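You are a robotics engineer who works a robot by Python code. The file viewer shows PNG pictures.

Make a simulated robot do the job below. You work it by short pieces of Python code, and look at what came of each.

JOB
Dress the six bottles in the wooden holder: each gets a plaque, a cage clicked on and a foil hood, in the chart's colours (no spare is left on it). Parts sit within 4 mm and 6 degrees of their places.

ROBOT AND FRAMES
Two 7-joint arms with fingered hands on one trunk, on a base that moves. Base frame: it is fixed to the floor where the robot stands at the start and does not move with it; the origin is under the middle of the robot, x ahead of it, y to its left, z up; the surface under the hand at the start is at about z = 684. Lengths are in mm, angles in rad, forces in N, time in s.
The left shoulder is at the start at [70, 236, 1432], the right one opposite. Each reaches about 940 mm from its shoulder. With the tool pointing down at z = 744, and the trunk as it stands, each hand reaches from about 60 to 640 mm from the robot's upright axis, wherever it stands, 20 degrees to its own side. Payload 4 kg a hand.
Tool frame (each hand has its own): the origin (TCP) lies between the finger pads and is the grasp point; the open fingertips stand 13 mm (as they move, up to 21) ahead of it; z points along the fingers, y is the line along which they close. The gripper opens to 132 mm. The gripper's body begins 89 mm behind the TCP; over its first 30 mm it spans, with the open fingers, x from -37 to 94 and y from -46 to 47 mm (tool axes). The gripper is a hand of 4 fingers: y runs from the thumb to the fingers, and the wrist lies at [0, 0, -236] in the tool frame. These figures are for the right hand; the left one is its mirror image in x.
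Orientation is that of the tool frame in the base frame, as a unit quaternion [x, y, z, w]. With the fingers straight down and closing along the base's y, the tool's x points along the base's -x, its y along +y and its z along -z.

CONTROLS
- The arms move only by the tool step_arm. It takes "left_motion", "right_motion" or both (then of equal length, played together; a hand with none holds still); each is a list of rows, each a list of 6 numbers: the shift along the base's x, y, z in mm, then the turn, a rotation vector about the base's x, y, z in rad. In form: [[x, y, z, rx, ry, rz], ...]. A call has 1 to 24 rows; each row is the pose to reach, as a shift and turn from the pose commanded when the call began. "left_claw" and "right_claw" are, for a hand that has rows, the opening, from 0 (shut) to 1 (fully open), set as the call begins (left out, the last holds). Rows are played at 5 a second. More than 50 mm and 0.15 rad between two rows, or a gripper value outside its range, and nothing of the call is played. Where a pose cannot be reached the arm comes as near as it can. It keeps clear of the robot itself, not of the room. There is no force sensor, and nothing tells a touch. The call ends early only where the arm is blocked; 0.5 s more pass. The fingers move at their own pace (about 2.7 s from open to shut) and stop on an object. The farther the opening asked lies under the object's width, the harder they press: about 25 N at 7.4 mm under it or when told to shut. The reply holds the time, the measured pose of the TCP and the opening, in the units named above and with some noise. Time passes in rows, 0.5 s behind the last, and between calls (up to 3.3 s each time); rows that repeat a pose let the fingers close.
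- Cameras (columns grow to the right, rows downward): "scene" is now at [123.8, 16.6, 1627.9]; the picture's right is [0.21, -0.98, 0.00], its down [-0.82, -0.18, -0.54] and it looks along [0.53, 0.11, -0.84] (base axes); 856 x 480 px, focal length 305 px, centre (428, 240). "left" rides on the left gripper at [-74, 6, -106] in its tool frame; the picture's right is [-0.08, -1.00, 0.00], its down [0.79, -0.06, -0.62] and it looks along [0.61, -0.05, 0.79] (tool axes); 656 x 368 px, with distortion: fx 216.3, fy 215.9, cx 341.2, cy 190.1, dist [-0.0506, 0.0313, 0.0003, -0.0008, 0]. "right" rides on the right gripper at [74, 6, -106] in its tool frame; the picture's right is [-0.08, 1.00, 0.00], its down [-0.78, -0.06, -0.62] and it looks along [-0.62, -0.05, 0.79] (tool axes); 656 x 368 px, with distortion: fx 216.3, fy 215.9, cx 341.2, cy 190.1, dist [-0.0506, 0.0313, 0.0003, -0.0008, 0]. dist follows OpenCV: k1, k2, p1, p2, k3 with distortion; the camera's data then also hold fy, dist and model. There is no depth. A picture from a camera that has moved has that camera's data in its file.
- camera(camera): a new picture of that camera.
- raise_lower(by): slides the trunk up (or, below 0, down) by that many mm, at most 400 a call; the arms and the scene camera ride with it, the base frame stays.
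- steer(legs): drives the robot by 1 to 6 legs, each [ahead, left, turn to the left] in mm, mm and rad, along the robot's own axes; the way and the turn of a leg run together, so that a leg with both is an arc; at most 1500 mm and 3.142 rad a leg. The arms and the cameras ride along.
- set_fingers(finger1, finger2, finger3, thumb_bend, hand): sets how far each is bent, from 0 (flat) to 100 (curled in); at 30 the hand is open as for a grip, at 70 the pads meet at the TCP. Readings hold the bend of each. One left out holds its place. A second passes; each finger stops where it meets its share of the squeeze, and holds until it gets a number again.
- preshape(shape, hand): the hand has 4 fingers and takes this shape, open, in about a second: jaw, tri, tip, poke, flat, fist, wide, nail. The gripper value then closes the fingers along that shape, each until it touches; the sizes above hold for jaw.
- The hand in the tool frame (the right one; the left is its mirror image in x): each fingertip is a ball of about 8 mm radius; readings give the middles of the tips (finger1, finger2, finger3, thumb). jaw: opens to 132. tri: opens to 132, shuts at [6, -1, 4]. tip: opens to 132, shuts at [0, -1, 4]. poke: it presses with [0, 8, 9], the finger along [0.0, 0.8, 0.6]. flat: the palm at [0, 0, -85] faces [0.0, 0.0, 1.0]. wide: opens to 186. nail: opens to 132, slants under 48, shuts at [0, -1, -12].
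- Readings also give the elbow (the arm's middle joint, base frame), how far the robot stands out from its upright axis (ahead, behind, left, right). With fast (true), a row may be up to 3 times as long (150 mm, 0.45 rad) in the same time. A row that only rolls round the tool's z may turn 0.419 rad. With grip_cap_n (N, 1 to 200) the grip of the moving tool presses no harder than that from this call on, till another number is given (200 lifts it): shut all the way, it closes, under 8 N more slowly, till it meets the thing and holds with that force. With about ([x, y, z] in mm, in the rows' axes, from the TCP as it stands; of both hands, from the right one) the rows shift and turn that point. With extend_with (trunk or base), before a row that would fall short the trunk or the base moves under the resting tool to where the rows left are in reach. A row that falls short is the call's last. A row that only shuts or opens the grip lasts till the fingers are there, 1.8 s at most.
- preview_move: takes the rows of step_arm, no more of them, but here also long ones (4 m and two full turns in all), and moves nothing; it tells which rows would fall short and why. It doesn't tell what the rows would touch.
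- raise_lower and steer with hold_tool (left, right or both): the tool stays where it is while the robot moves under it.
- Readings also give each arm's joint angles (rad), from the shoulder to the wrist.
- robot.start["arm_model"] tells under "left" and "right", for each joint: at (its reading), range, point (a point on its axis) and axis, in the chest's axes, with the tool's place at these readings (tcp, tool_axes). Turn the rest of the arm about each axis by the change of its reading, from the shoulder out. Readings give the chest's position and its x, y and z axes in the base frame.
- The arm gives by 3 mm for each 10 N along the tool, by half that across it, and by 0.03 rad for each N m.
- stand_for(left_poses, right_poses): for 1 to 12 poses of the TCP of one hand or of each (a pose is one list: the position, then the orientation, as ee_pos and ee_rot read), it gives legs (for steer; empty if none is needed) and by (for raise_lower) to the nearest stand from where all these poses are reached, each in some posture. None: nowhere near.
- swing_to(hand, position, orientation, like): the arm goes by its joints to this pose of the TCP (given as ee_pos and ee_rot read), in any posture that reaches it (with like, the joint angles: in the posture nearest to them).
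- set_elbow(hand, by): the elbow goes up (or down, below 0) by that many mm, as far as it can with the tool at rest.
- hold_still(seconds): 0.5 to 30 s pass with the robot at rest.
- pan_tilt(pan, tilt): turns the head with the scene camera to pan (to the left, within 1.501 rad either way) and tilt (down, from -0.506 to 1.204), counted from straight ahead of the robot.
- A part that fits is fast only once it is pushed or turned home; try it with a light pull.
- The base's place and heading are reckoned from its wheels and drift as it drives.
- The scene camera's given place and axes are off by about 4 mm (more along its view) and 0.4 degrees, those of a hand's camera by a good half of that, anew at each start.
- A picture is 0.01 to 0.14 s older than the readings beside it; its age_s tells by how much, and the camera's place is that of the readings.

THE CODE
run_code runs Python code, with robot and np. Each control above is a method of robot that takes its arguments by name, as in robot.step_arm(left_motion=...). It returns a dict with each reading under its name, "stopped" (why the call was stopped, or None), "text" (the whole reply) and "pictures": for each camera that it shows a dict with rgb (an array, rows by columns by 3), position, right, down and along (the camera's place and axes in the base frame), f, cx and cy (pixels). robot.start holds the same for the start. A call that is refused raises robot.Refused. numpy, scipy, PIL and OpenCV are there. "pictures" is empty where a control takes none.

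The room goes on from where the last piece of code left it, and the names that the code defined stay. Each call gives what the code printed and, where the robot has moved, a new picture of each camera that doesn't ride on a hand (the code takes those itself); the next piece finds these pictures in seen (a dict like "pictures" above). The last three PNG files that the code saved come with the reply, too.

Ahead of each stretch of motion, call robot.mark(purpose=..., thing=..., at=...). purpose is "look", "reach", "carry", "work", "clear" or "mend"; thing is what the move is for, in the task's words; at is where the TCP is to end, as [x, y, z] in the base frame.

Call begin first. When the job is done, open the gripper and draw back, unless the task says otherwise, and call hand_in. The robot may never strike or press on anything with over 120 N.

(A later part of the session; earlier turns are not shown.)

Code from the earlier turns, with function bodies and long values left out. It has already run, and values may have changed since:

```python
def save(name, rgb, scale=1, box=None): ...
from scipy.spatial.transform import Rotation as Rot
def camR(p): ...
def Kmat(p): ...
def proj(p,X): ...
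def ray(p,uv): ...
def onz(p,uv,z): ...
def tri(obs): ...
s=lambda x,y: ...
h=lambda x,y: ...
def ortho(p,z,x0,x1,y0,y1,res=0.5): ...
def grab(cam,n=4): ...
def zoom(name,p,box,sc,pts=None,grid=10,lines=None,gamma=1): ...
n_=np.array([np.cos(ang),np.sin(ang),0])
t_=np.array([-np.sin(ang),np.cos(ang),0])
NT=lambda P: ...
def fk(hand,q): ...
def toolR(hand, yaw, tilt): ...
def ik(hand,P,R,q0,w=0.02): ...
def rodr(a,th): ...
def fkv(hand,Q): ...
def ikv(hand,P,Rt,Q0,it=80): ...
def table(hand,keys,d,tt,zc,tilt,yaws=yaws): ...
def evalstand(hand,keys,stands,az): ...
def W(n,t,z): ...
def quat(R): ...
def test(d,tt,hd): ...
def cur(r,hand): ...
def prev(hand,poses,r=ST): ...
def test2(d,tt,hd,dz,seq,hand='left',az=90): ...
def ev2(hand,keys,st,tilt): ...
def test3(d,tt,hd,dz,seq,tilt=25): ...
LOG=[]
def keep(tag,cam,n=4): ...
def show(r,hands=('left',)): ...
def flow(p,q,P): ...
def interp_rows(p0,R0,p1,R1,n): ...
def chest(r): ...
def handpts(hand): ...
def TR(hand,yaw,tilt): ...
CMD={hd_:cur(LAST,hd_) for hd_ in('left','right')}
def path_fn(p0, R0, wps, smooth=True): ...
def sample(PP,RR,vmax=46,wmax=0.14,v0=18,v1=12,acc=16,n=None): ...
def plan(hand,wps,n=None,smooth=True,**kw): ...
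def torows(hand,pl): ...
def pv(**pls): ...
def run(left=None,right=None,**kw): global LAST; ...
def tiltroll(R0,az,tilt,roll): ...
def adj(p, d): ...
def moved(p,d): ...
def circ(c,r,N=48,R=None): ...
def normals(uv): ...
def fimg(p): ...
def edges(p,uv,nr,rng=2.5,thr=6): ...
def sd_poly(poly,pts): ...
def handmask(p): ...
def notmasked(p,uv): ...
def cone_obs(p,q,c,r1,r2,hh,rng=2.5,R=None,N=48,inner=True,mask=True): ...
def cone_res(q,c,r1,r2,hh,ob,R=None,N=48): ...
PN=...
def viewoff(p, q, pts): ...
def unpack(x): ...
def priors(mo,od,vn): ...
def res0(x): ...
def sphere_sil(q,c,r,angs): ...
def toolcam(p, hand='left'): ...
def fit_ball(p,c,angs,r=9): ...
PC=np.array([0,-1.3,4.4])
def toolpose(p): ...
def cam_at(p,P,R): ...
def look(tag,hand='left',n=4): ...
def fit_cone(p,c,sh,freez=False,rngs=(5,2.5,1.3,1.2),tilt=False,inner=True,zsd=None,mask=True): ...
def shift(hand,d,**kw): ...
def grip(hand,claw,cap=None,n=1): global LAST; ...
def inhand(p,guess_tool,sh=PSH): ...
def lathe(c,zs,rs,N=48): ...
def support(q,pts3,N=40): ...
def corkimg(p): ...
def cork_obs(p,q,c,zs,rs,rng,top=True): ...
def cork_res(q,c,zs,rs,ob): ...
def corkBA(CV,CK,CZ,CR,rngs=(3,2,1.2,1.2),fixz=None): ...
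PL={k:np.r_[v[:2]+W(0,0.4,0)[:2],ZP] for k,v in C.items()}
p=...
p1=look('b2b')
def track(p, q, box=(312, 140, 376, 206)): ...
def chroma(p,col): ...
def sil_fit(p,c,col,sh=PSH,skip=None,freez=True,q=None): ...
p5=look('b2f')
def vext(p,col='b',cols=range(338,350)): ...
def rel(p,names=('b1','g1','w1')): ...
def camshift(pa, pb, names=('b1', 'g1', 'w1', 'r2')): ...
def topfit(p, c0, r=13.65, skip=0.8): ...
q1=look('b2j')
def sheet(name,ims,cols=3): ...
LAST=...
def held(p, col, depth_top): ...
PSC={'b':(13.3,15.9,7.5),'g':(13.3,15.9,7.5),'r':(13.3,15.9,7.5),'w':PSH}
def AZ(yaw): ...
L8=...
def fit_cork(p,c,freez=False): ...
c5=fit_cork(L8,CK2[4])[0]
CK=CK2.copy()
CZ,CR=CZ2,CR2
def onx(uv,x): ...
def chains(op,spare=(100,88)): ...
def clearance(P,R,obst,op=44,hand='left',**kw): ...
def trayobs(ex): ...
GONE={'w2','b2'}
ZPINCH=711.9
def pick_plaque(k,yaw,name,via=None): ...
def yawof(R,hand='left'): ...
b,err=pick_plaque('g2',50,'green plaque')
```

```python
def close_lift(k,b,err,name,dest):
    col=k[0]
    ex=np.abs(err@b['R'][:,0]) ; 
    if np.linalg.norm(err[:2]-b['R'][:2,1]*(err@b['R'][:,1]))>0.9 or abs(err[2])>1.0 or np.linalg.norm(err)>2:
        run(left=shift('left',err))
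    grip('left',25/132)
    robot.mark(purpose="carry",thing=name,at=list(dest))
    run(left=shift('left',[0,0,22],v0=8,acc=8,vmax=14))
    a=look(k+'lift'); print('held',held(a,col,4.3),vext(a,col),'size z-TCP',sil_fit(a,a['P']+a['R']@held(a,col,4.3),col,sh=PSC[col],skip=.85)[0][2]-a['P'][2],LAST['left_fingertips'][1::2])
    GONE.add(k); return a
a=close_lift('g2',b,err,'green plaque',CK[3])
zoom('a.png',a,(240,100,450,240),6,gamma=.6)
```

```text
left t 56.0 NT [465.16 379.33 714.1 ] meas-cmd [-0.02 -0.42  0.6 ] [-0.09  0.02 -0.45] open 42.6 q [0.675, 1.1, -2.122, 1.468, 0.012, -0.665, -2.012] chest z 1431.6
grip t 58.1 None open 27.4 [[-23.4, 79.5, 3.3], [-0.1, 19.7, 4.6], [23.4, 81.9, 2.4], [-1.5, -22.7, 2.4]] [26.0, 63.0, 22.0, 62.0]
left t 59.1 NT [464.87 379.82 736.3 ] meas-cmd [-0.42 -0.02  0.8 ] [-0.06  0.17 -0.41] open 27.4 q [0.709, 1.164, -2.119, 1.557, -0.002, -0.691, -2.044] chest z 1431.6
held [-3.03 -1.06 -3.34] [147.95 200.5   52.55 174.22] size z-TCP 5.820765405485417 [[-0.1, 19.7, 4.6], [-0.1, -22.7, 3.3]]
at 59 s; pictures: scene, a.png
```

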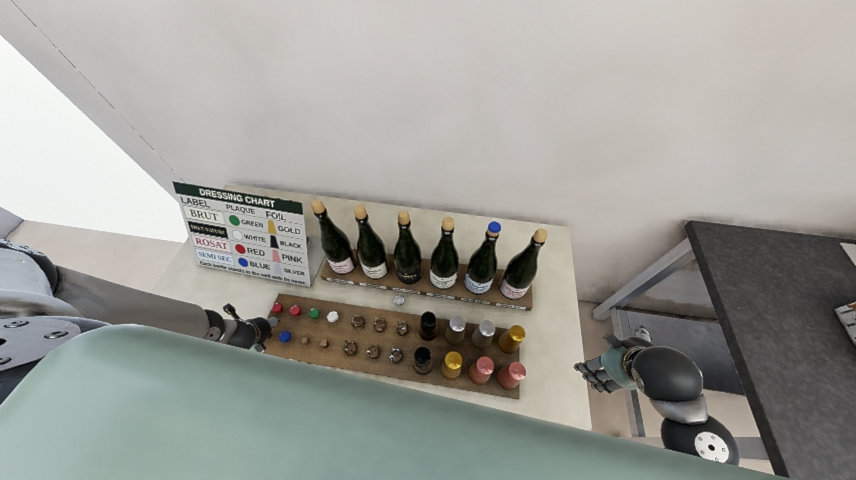

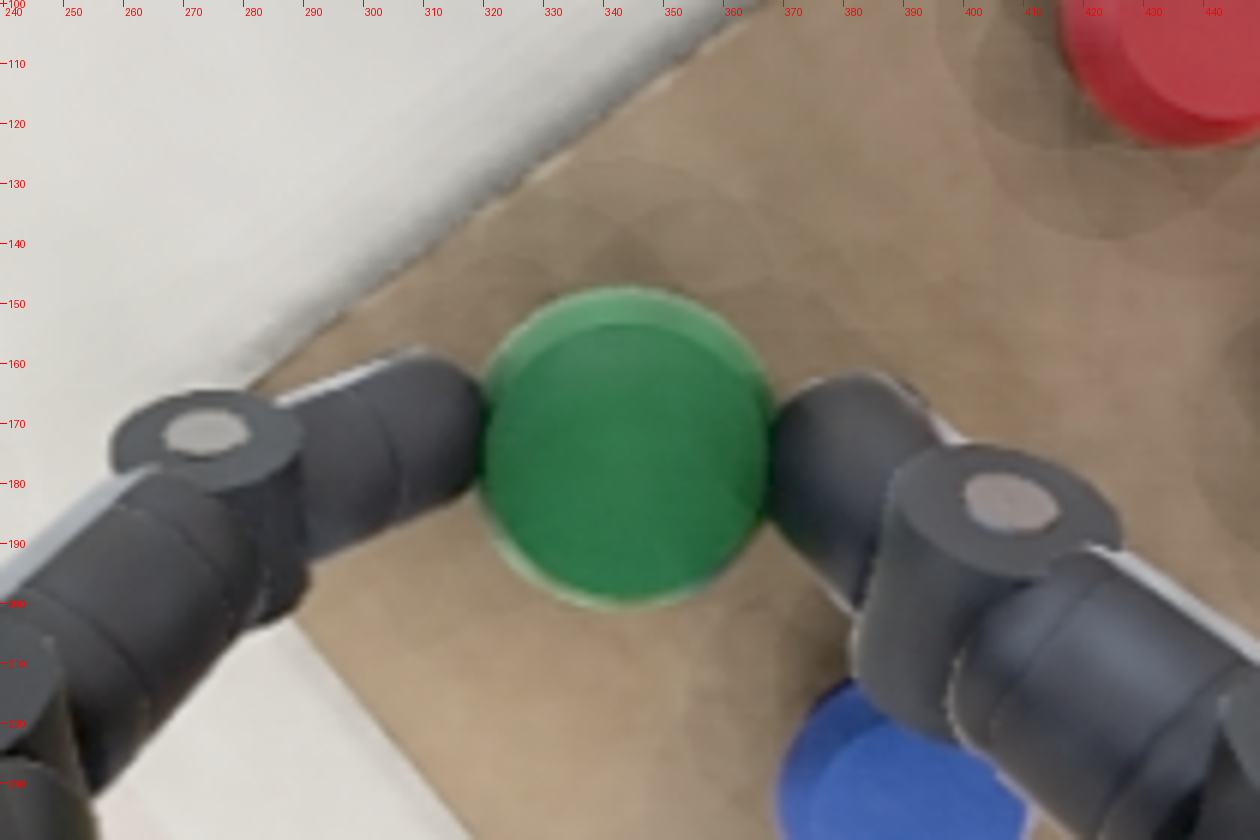

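```python
print(LAST['left_bend'],LAST['left_fingertips'],LAST['left_opening'])
save('a.png',a['rgb'],2)
```

```text
[26.0, 63.0, 24.0, 62.0] [[-23.0, 77.8, 3.7], [-0.1, 19.7, 4.6], [22.0, 79.9, 3.0], [-0.1, -22.7, 3.3]] 27.4
at 59 s; pictures: a.png
```

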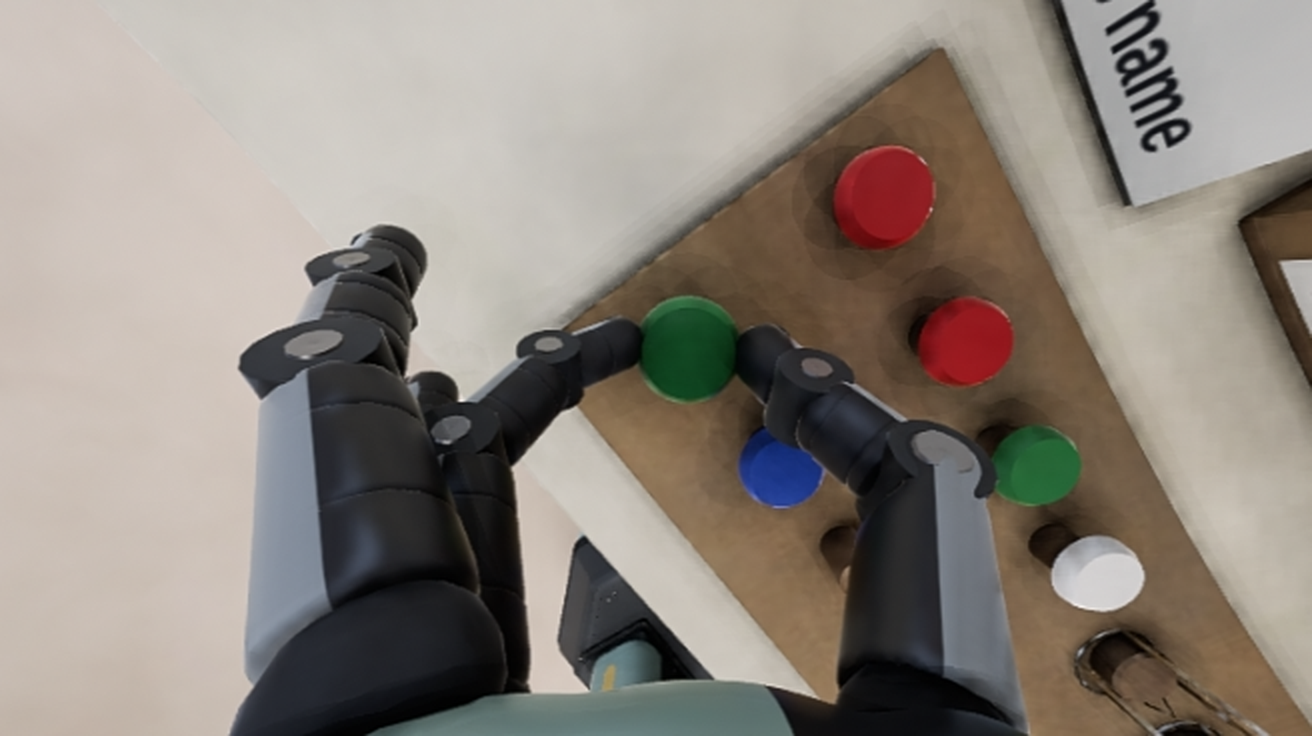

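```python
BY=[0,-5,-20,-35,-45,-50]
def carry_pre(i,yaw,dz=25,back=40,tilt=25,vmax=38):
    P0,R0_=CMD['left']; c_=NT(P0)[0]; y0=yawof(R0_); pre=CK[i]-AZ(yaw)*back+[0,0,dz]; e=NT(pre)[0]
    f=lambda a,b,k:a+(b-a)*k
    wps=[(P0+[0,0,25],R0_),(W(f(c_[0],560,.7),f(c_[1],e[1],.3),f(c_[2],e[2],.5)),TR('left',f(y0,yaw,.33),tilt)),
         (W(635,f(c_[1],e[1],.8),e[2]-6),TR('left',f(y0,yaw,.85),tilt)),(pre,TR('left',yaw,tilt))]
    pl=plan('left',wps,vmax=vmax,wmax=.12,v0=12,acc=10)
    return pv(left=pl) and run(left=pl)
def set_plaque(i,col,name):
    a=look('pre%d'%i); G=held(a,col,4.6); print('held',G,vext(a,col),LAST['left_opening'],LAST['left_bend'])
    if LAST['left_opening']<25.3 and abs(vext(a,col)[2]-52.3)>2: print('LOST?'); save('a.png',a['rgb'],2); return
    c_,e=fit_cork(a,CK[i]); print('cork',NT(c_),e,'was',NT(CK[i]))
    if np.linalg.norm(c_-CK[i])>4 or abs(vext(a,col)[2]-52.3)>2 or np.linalg.norm(G-[-3.6,-.8,-3.3])>2.5: save('a.png',a['rgb'],2); print('check'); return
    CKM.setdefault(i,[]).append(c_)
    d=c_+[0,0,4.8]-a['R']@G-a['P']; P0,R0_=CMD['left']
    dz=np.array([0,0,1.])
    run(left=plan('left',[(P0+d*[.7,.7,.1],R0_),(P0+d+dz*11,R0_),(P0+d,R0_)],vmax=18,v0=8,v1=3,acc=5))
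    b=look('down%d'%i); G2=held(b,col,4.6); off=c_-(b['P']+b['R']@G2); print('cork - plaque',off,G2)
    if np.linalg.norm(off[:2])>2.5: save('a.png',b['rgb'],2); print('off'); return
    robot.mark(purpose="clear",thing=name,at=list(b['P']))
    grip('left',42/132)
    c=look('rel%d'%i); v,e=sil_fit(c,c_+[0,0,3],col,sh=PSC[col]); print('seated',NT(v),e,'vs cork',v-c_)
    sheet('a.png',[zoom(None,x_,(280,80,410,220),4,gamma=.6) for x_ in (a,b,c)],3); return True
CKM={4:[c5]}
if carry_pre(3,-38): set_plaque(3,'g','green plaque')
```

```text
preview 20 rows: ok
left t 63.6 NT [ 695.22  -91.79 1053.7 ] meas-cmd [-1.45  1.21 -1.01] [ 0.27 -0.09 -0.11] open 27.4 q [1.456, 0.668, -1.721, 1.99, -1.044, -0.443, -2.55] chest z 1431.2
held [-3.26 -1.12 -3.57] [147.85 200.2   52.35 174.02] 27.4 [26.0, 63.0, 24.0, 62.0]
cork [[ 728.7  -116.31 1029.71]] 0.3658187670592195 was [[ 727.84 -117.96 1029.71]]
left t 65.1 NT [ 728.16 -116.67 1031.  ] meas-cmd [-0.42 -0.59  0.79] [ 0.28 -0.07 -0.09] open 27.4 q [1.417, 0.572, -1.73, 1.819, -0.984, -0.428, -2.63] chest z 1431.2
cork - plaque [ 0.08  2.55 -5.98] [-3.3  -1.17 -3.55]
off
at 65 s; pictures: scene, a.png
```

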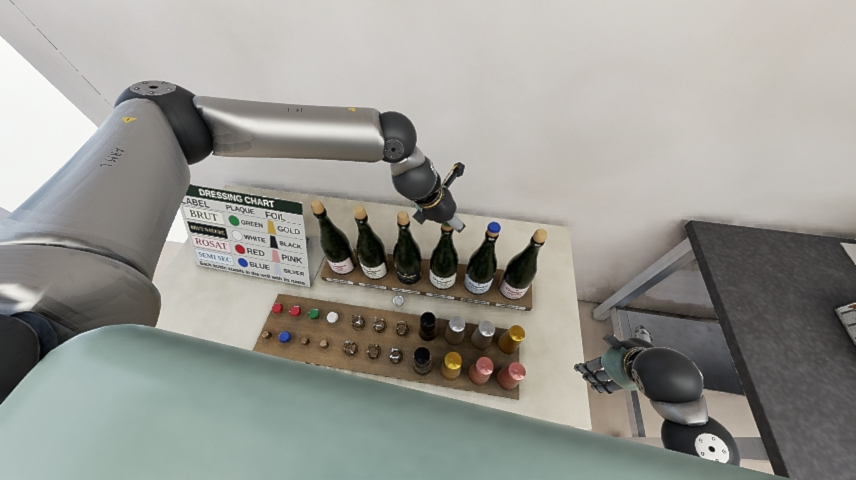

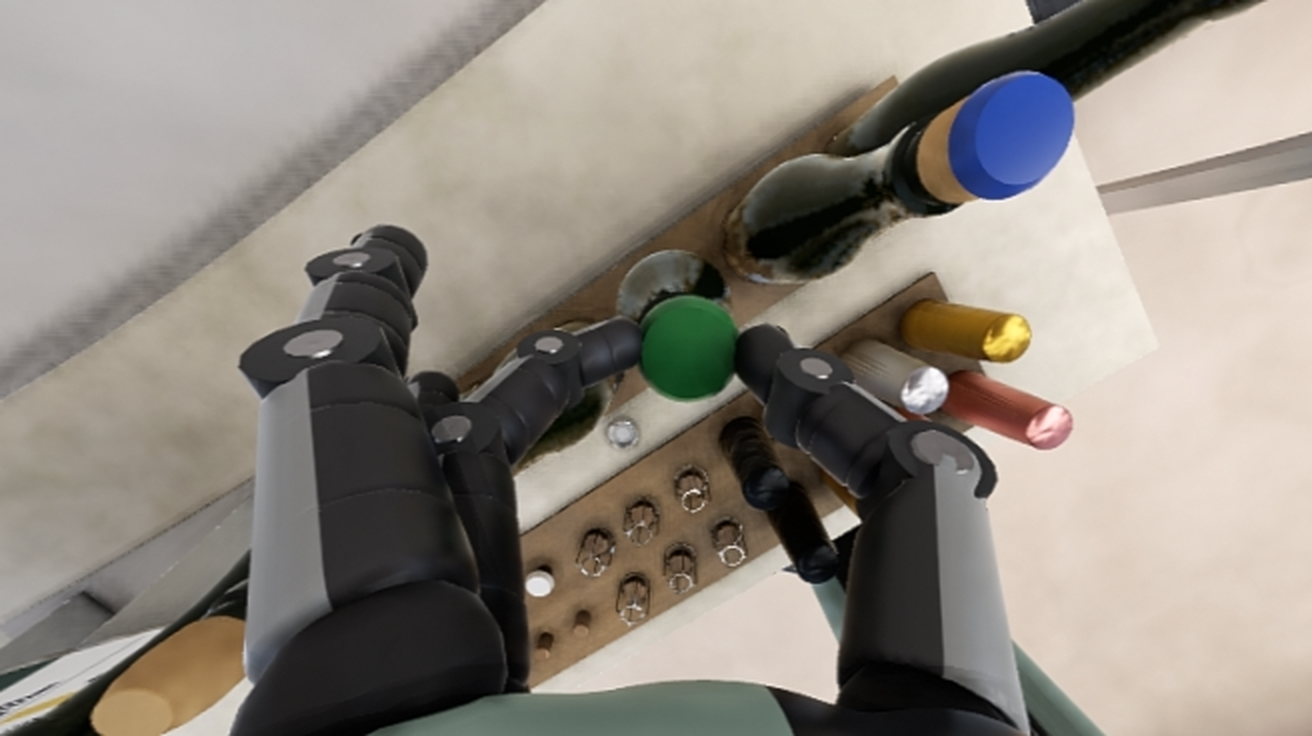

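```python
LK=[p_ for p_ in LOG if 'cmd' in p_ and p_['cam']=='left']
dP=np.array([toolpose(p_)[0]-p_['cmd'][0] for p_ in LK]); dR=np.array([Rot.from_matrix(toolpose(p_)[1]@p_['cmd'][1].T).as_rotvec() for p_ in LK])
print(dP.mean(0),dP.std(0),np.degrees(dR.mean(0)),np.degrees(dR.std(0)))
d12=np.array([cur(p_['r'],'left')[0]-toolpose(p_)[0] for p_ in LK])*2; print('ee - cam',d12.mean(0),d12.std(0))
OFFP={'left':dP.mean(0)}; OFFR={'left':Rot.from_rotvec(dR.mean(0)).as_matrix()}
def fuse(p,w=0.5):
    hand=p['cam']; P,R=toolpose(p); Pc=p['cmd'][0]+OFFP[hand]; Rc=OFFR[hand]@p['cmd'][1]
    p['P']=P*(1-w)+Pc*w; p['R']=Rot.from_matrix(np.array([R,Rc])).mean(weights=[1-w,w]).as_matrix(); p['q']=cam_at(p,p['P'],p['R']); return p
def look(tag,hand='left',n=4,w=0.5):
    p=keep(tag,hand,n); p['cmd']=(CMD[hand][0].copy(),CMD[hand][1].copy()); return fuse(p,w)
for p_ in LK: fuse(p_)
T={p_['tag']:p_ for p_ in LK}
print('cork4',NT(fit_cork(T['pre3'],CK[3])[0]),'cork5',NT(fit_cork(L8,CK[4])[0]))
b=T['down3']; v,e=sil_fit(b,CK[4]+[0,0,3],'b',sh=PSC['b']); print('blue',NT(v),e,'plaque in hand',NT(b['P']+b['R']@held(b,'g',4.6)))
v2,e2,n2,ln=fit_cone(b,v,PSC['b'],freez=True,tilt=True,rngs=(2,1.5,1.2,1.2)); print(NT(v2[:3]),v2[3:],e2)
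zoom('a.png',b,(430,20,560,120),10,lines=ln+[support(b['q'],lathe(np.r_[v[:2],CK[4][2]],CZ,CR))[0]])
```

```text
[-0.79 -0.59  0.81] [0.78 0.7  0.88] [-0.01  0.26 -0.31] [0.1  0.12 0.14]
ee - cam [ 0.37 -0.37 -0.26] [0.8  0.94 0.97]
cork4 [[ 728.36 -117.52 1029.71]] cork5 [[ 727.43 -229.57 1029.71]]
blue [[ 727.04 -227.41 1032.55]] 0.2218733140055749 plaque in hand [[ 728.13 -118.6  1035.65]]
[[ 726.91 -227.38 1032.59]] [0.5  0.25] 0.19864467710956454
at 65 s; pictures: a.png
```

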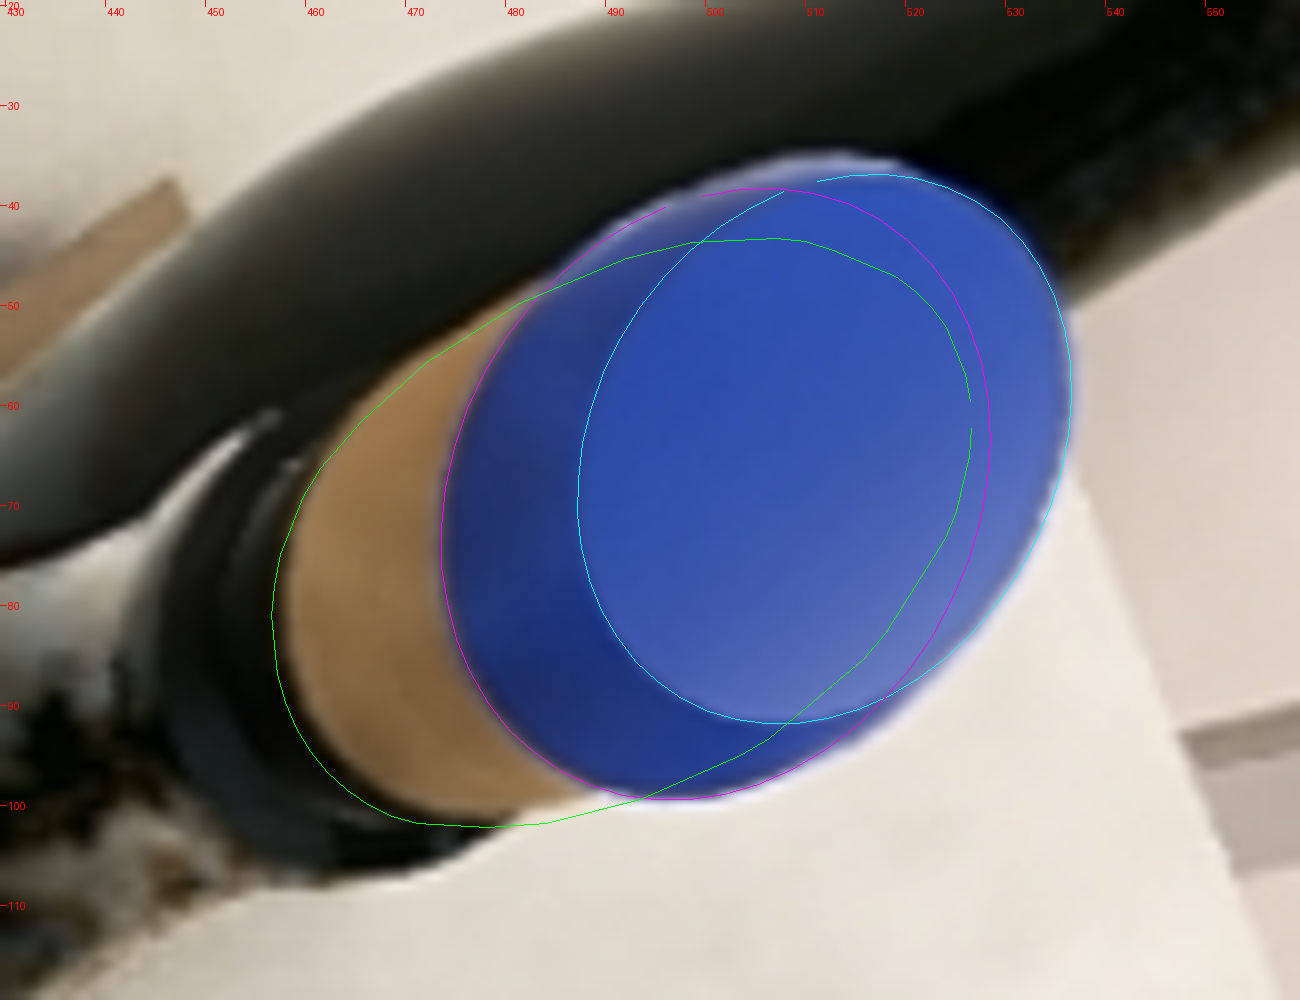

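```python
run(left=shift('left',t_*0.8+[0,0,-2.2]))
robot.mark(purpose="clear",thing="green plaque",at=list(CK[3]))
grip('left',42/132)
c=look('rel3'); v,e=sil_fit(c,CK[3]+[0,0,2],'g',sh=PSC['g']); print('seated',NT(v),e,'vs cork',v-CK[3])
zoom('b.png',c,(260,100,420,220),6,gamma=.6)
if np.linalg.norm((v-CK[3])[:2])<2.5:
    b,err=pick_plaque('r1',45,'red plaque')
    zoom('a.png',b,(140,60,480,260),4,gamma=.6)
```

```text
left t 65.8 NT [ 728.55 -116.77 1028.5 ] meas-cmd [ 0.18 -1.36  0.49] [ 0.27 -0.09 -0.11] open 27.4 q [1.414, 0.574, -1.731, 1.82, -0.981, -0.431, -2.63] chest z 1431.2
grip t 68.0 None open 42.7 [[-22.4, 99.1, -10.0], [0.3, 29.3, 5.7], [22.7, 102.1, -12.6], [-0.4, -30.3, 2.9]] [2.0, 58.0, 1.0, 57.0]
seated [[ 728.69 -118.24 1032.56]] 0.42229641324836453 vs cork [ 0.9  -0.06  2.85]
preview 18 rows: ok
left t 72.6 NT [545.67 376.83 734.  ] meas-cmd [ 1.57 -1.11 -1.89] [-0.14  0.1  -0.39] open 42.8 q [0.794, 1.089, -2.072, 1.421, -0.127, -0.578, -2.084] chest z 1431.4
hover [[546.66 379.45 720.  ]] 0.21780431337494396 z by size 722.6394176234294
left t 73.4 NT [544.23 378.85 717.  ] meas-cmd [ 0.03 -1.16  0.82] [-0.24  0.05 -0.41] open 42.8 q [0.761, 1.044, -2.073, 1.351, -0.105, -0.552, -2.072] chest z 1431.4
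at: err [ 0.46  0.39 -1.48] z by size 720.7975025380638 [146.  198.2  52.2 172.1]
at 73 s; pictures: scene, b.png, a.png
```

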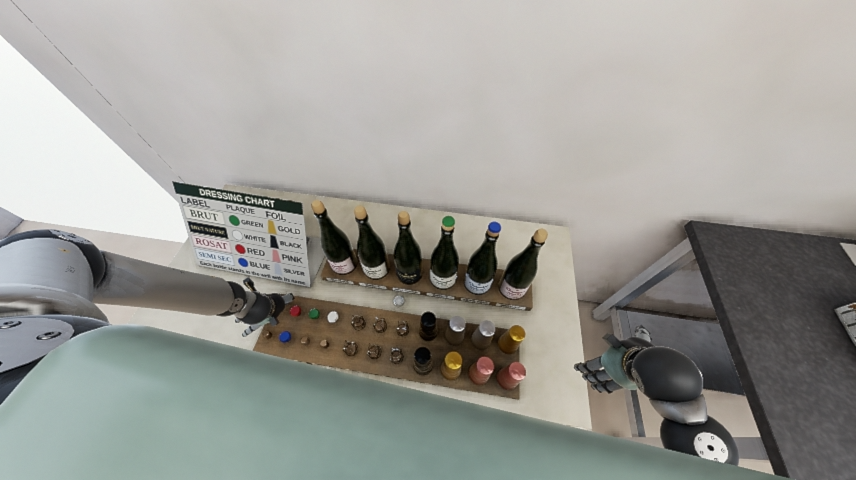

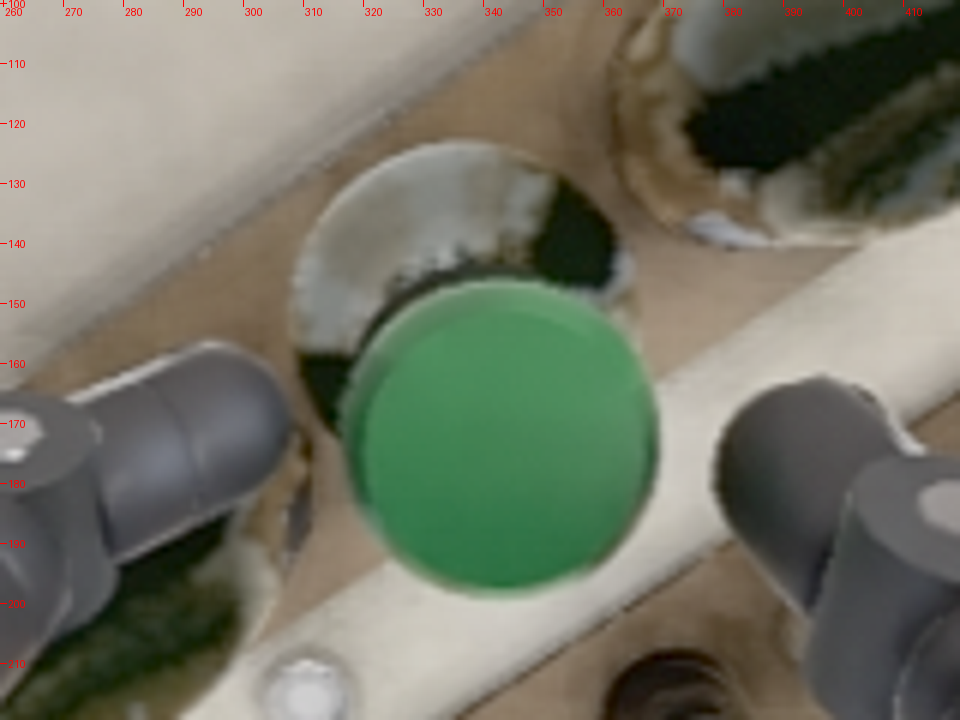

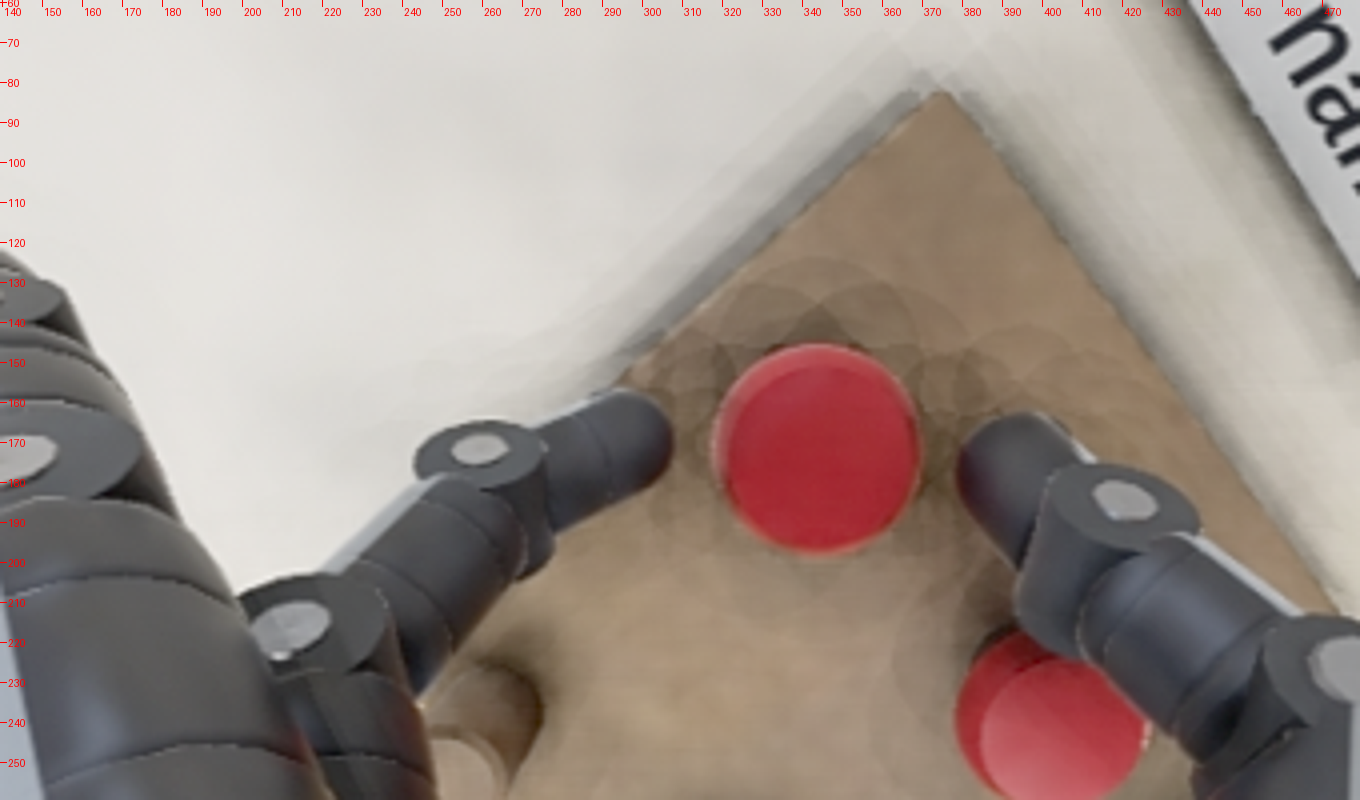

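```python
def close_lift(k,b,err,name,dest,op=25):
    col=k[0]; P0,R0_=CMD['left']
    e=err.copy(); e[2]*=.6
    if np.linalg.norm(e)>1.6: run(left=shift('left',e)); P0=CMD['left'][0]; e=np.zeros(3)
    robot.mark(purpose="carry",thing=name,at=list(dest))
    ps=[P0+e+[0,0,z_] for z_ in(0,0,0,0,0,3,10,18,24)]
    run(left=(np.array(ps),np.array([R0_]*len(ps))),left_claw=op/132)
    a=look(k+'lift'); G=held(a,col,4.6); vx=vext(a,col); print('held',G,vx,LAST['left_bend'],LAST['left_fingertips'][1::2])
    GONE.add(k); return a,(abs(vx[2]-52.3)<1.2 and np.linalg.norm(G-[-3.6,-.8,-3.3])<1.8)
def set_plaque(i,col,name):
    a=look('pre%d'%i); G=held(a,col,4.6); print('held',G,vext(a,col),LAST['left_opening'],LAST['left_bend'])
    c_,e=fit_cork(a,CK[i]); print('cork',NT(c_),e,'was',NT(CK[i]))
    if np.linalg.norm(c_-CK[i])>4 or abs(vext(a,col)[2]-52.3)>2 or np.linalg.norm(G-[-3.6,-.8,-3.3])>2.5: save('a.png',a['rgb'],2); print('check'); return
    CKM.setdefault(i,[]).append(c_); cm=.65*c_+.35*CK[i]
    d=cm+[0,0,3.6]-a['R']@G-a['P']; P0,R0_=CMD['left']
    dz=np.array([0,0,1.])
    run(left=plan('left',[(P0+d*[.7,.7,.1],R0_),(P0+d+dz*11,R0_),(P0+d,R0_)],vmax=18,v0=8,v1=3,acc=5))
    b=look('down%d'%i); G2=held(b,col,4.6); off=cm-(b['P']+b['R']@G2); print('cork - plaque',off,G2)
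    if np.linalg.norm(off[:2])>2.3: save('a.png',b['rgb'],2); print('off'); return
    robot.mark(purpose="clear",thing=name,at=list(b['P']))
    grip('left',42/132)
    c=look('rel%d'%i); v,e=sil_fit(c,cm+[0,0,2],col,sh=PSC[col]); print('seated',NT(v),e,'vs cork',v-cm)
    sheet('a.png',[zoom(None,x_,(280,80,410,220),4,gamma=.6) for x_ in (a,b,c)],3); return np.linalg.norm((v-cm)[:2])<2.5
a,ok=close_lift('r1',b,err,'red plaque',CK[0])
zoom('b.png',a,(260,100,420,220),5,gamma=.6)
if ok and carry_pre(0,5): print(set_plaque(0,'r','red plaque'))
```

```text
left t 75.6 NT [544.77 380.57 740.  ] meas-cmd [-0.33  0.25  0.7 ] [-0.24  0.05 -0.41] open 26.5 q [0.801, 1.11, -2.066, 1.442, -0.133, -0.579, -2.094] chest z 1431.4
held [-3.56 -1.87 -3.43] [147.55 198.85  51.3  173.2 ] [18.0, 63.0, 26.0, 62.0] [[-0.2, 19.8, 4.7], [0.2, -22.4, 2.7]]
preview 14 rows: ok
left t 78.9 NT [ 686.95  214.18 1055.3 ] meas-cmd [-2.46 -1.58  0.59] [ 0.    0.06 -0.3 ] open 25.0 q [1.435, 1.333, -1.716, 2.096, -1.035, -0.494, -2.358] chest z 1431.0
held [-4.   -1.36 -3.22] [146.6 198.4  51.8 172.5] 25.0 [12.0, 62.0, 15.0, 62.0]
cork [[ 731.79  218.   1029.71]] 0.2714492125706774 was [[ 729.57  218.58 1029.71]]
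left t 80.7 NT [ 729.7   219.82 1028.  ] meas-cmd [-1.01 -0.26  0.13] [ 0.02 -0.05 -0.3 ] open 24.6 q [1.381, 1.239, -1.717, 1.915, -0.944, -0.468, -2.452] chest z 1431.7
cork - plaque [-0.43 -0.23 -3.23] [-3.76 -1.68 -3.33]
grip t 82.4 None open 43.1 [[-23.4, 98.4, -9.1], [0.0, 28.5, 4.9], [22.4, 100.4, -9.9], [-0.5, -30.2, 2.9]] [3.0, 57.0, 3.0, 57.0]
seated [[ 731.39  217.45 1034.54]] 0.5858530057200536 vs cork [ 0.55 -0.63  4.83]
True
at 82 s; pictures: scene, b.png, a.png
```

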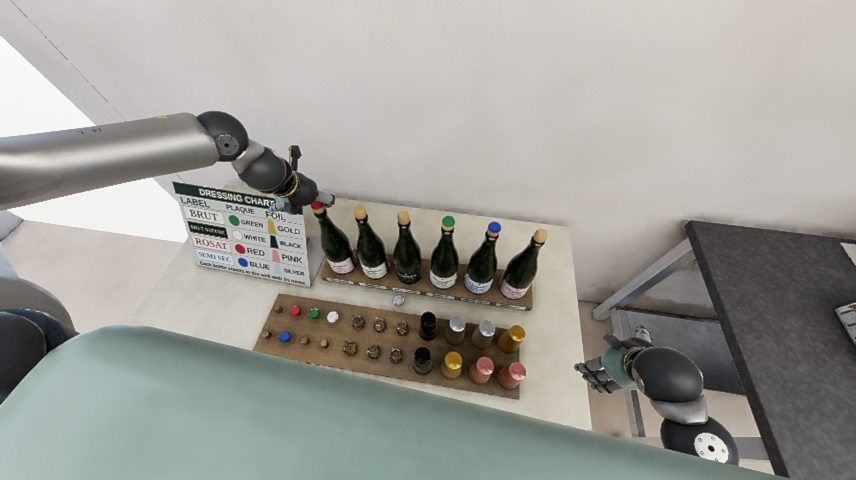

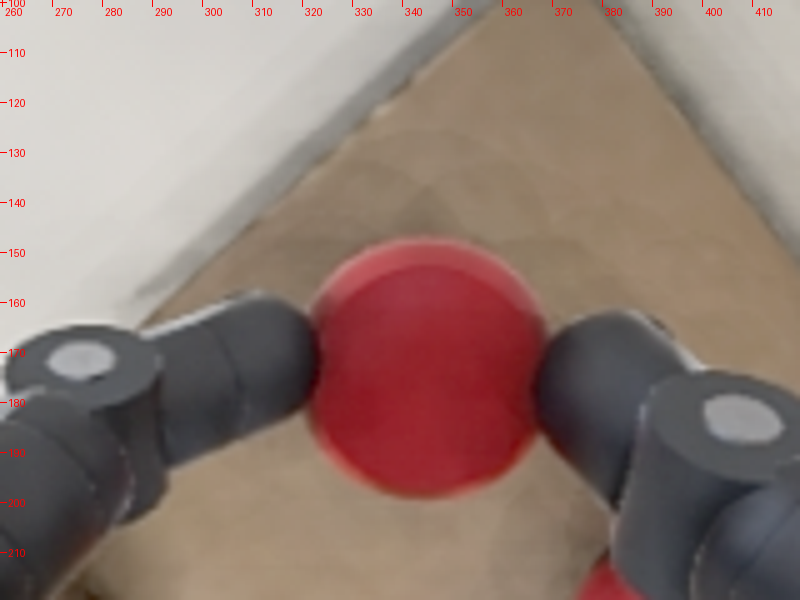

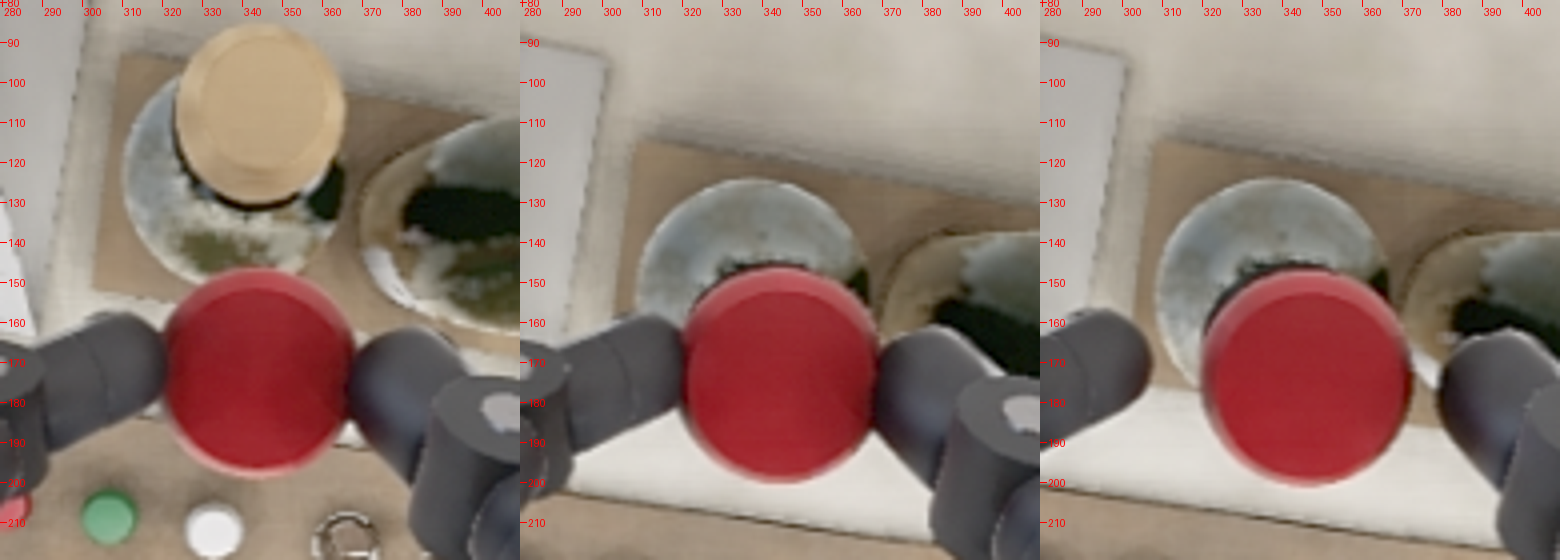

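```python
ZPINCH=711.0
b,err=pick_plaque('r2',51,'red plaque')
zoom('a.png',b,(100,60,480,300),4,gamma=.6)
```

```text
preview 13 rows: ok
left t 85.5 NT [539.51 317.08 733.9 ] meas-cmd [-3.99 -2.76 -1.09] [-0.38  0.21 -0.13] open 43.3 q [0.824, 1.005, -2.063, 1.506, -0.284, -0.731, -1.852] chest z 1431.4
hover [[548.05 320.49 720.  ]] 0.23387838113495177 z by size 722.5676978139434
left t 86.5 NT [546.   318.61 715.5 ] meas-cmd [-1.75 -2.9   0.58] [-0.32  0.12 -0.14] open 43.3 q [0.794, 0.953, -2.061, 1.415, -0.264, -0.693, -1.85] chest z 1431.4
at: err [-0.91 -0.3  -0.69] z by size 721.6041992519818 [148.25 201.35  53.1  174.8 ]
at 87 s; pictures: scene, a.png
```

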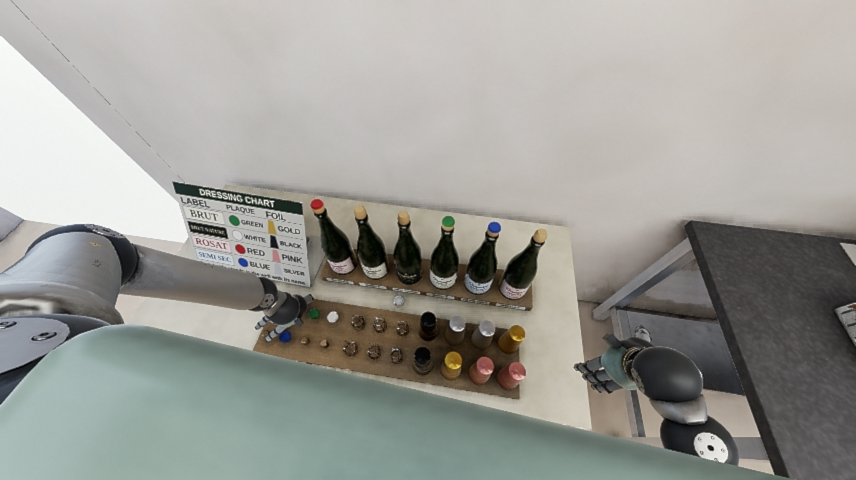

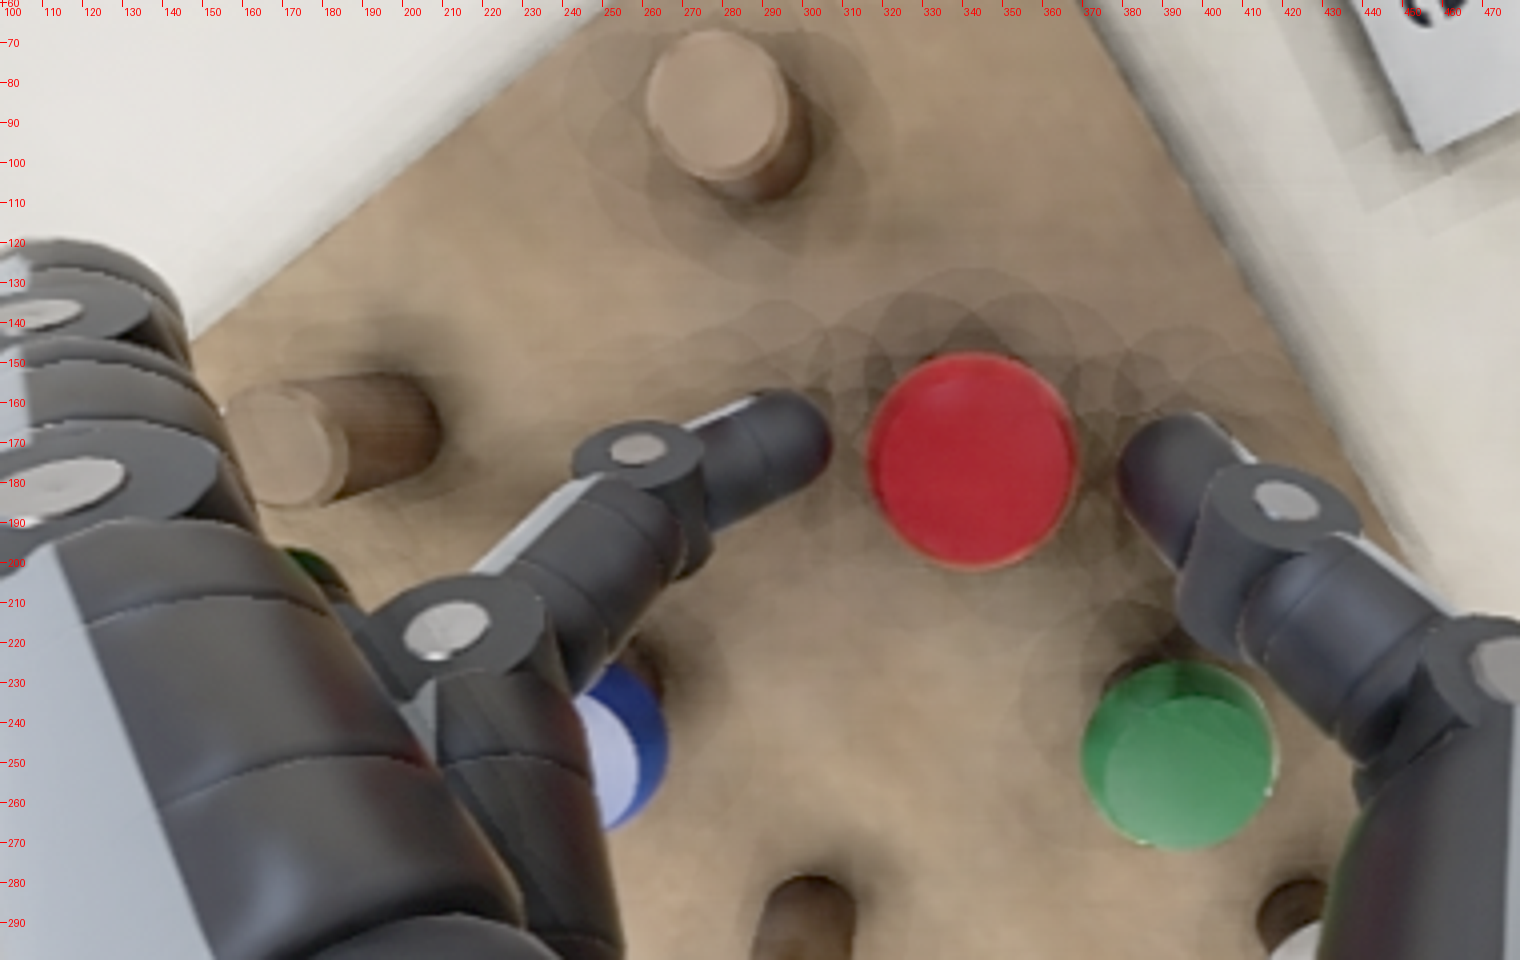

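```python
def close_lift(k,b,err,name,dest,op=25):
    col=k[0]; P0,R0_=CMD['left']
    e=err.copy(); e[2]*=.4
    if np.linalg.norm(e)>1.6: run(left=shift('left',e)); P0=CMD['left'][0]; e=np.zeros(3)
    robot.mark(purpose="carry",thing=name,at=list(dest))
    ps=[P0+e+[0,0,z_] for z_ in(0,0,0,0,0,0,3,9,17,24)]
    run(left=(np.array(ps),np.array([R0_]*len(ps))),left_claw=op/132)
    a=look(k+'lift'); G=held(a,col,4.6); vx=vext(a,col); print('held',G,vx,LAST['left_bend'],LAST['left_fingertips'][1::2])
    GONE.add(k); return a,(51.5<vx[2]<54 and np.linalg.norm(G-[-3.6,-.8,-3.3])<2)
a,ok=close_lift('r2',b,err,'red plaque',CK[5])
zoom('b.png',a,(160,100,420,290),4,gamma=.6)
if ok and carry_pre(5,-50): print(set_plaque(5,'r','red plaque'))
```

```text
left t 89.8 NT [544.89 319.93 739.  ] meas-cmd [-2.24 -1.6   0.35] [-0.38  0.21 -0.13] open 28.5 q [0.833, 1.019, -2.054, 1.513, -0.295, -0.724, -1.859] chest z 1431.4
held [-2.65 -1.29 -3.85] [149.  202.   53.  175.5] [26.0, 63.0, 27.0, 61.0] [[-0.5, 21.2, 4.9], [-0.2, -23.7, 2.6]]
preview 24 rows: ok
left t 95.9 NT [ 701.16 -311.89 1053.9 ] meas-cmd [ 0.14  0.06 -0.81] [ 0.16 -0.06 -0.16] open 26.5 q [1.515, 0.075, -1.78, 1.529, -0.991, -0.3, -2.571] chest z 1431.2
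held [-2.81 -1.23 -3.77] [148.6  201.15  52.55 174.88] 26.5 [26.0, 63.0, 26.0, 61.0]
cork [[ 727.91 -341.3  1029.71]] 0.32159056779860173 was [[ 726.72 -342.56 1029.71]]
left t 97.5 NT [ 729.43 -339.69 1029.2 ] meas-cmd [0.79 0.57 0.8 ] [ 0.03 -0.01 -0.08] open 27.1 q [1.475, -0.03, -1.817, 1.311, -0.925, -0.246, -2.669] chest z 1431.3
cork - plaque [-0.19 -0.29 -4.18] [-2.72 -1.12 -3.81]
grip t 99.2 None open 41.6 [[-23.0, 100.8, -10.8], [0.3, 29.3, 5.8], [23.3, 100.5, -9.7], [-0.1, -31.1, 3.7]] [1.0, 57.0, 4.0, 57.0]
seated [[ 727.37 -342.02 1034.17]] 0.47347812303014053 vs cork [-0.05 -0.3   4.46]
True
at 99 s; pictures: scene, b.png, a.png
```

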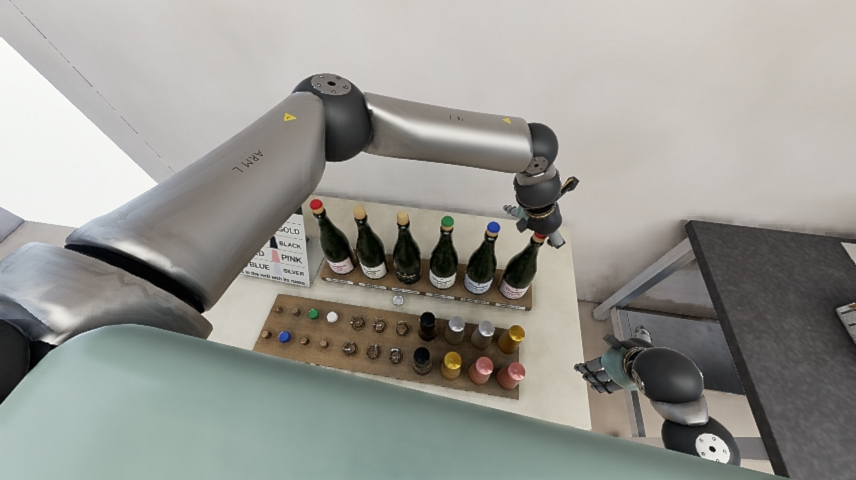

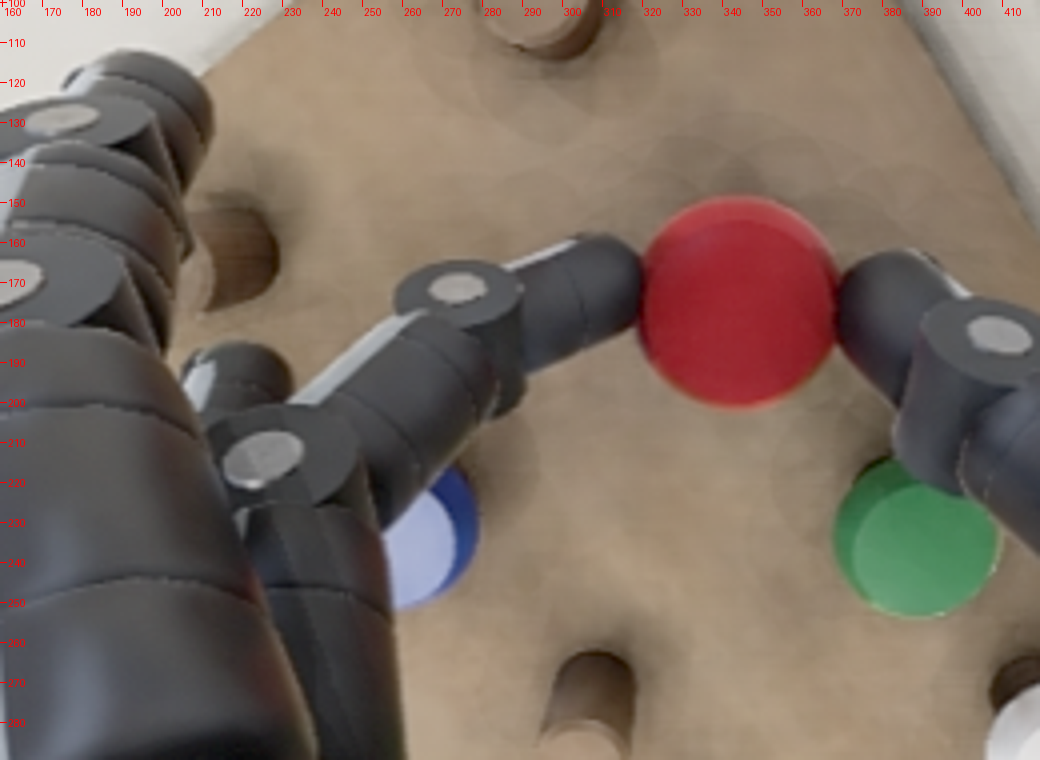

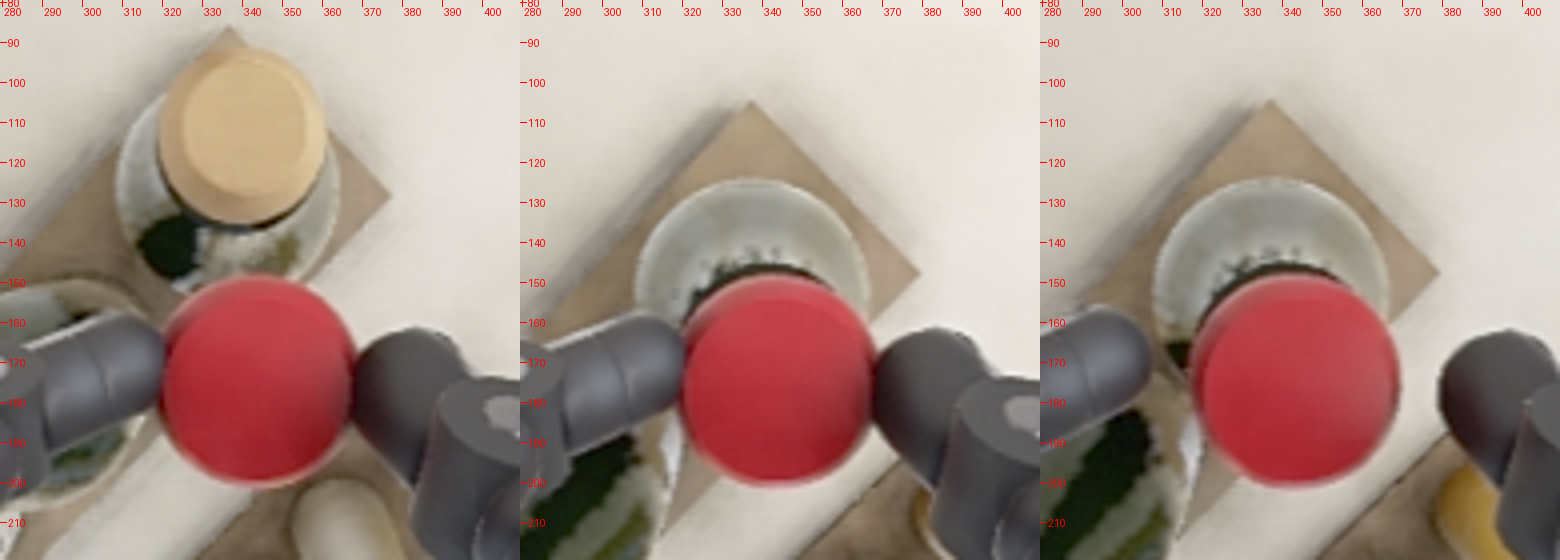

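```python
ZPINCH=710.5
print([(y,clearance(np.r_[PL['g1'][:2],ZPINCH]-TR('left',y,25)@PC,TR('left',y,25),trayobs('g1'),op=42,spare=(101,90,80))) for y in (55,85,88,91,94)])
b,err=pick_plaque('g1',89,'green plaque')
zoom('a.png',b,(100,60,480,300),4,gamma=.6)
```

```text
[(55, (np.float64(-2.0797084183038637), 'b2')), (85, (np.float64(-4.003310049481373), 'b2')), (88, (np.float64(0.11712292223039356), 'b2')), (91, (np.float64(-0.45784420984290275), 'b2')), (94, (np.float64(-3.9652588257106194), 'b2'))]
preview 22 rows: ok
left t 104.8 NT [542.68 258.66 734.  ] meas-cmd [-2.07  0.3  -0.49] [-0.11  0.18 -0.38] open 41.6 q [0.984, 0.689, -2.15, 1.358, -0.883, -0.574, -0.733] chest z 1431.6
hover [[547.62 259.77 720.  ]] 0.33264960902011365 z by size 720.2563773584428
left t 105.7 NT [545.86 258.56 716.4 ] meas-cmd [-2.1   0.41  2.12] [-0.13  0.34 -0.35] open 41.6 q [0.948, 0.646, -2.15, 1.271, -0.845, -0.546, -0.761] chest z 1431.6
at: err [-0.46  0.8  -0.86] z by size 719.73643148866 [145.75 198.05  52.3  171.9 ]
at 106 s; pictures: scene, a.png
```

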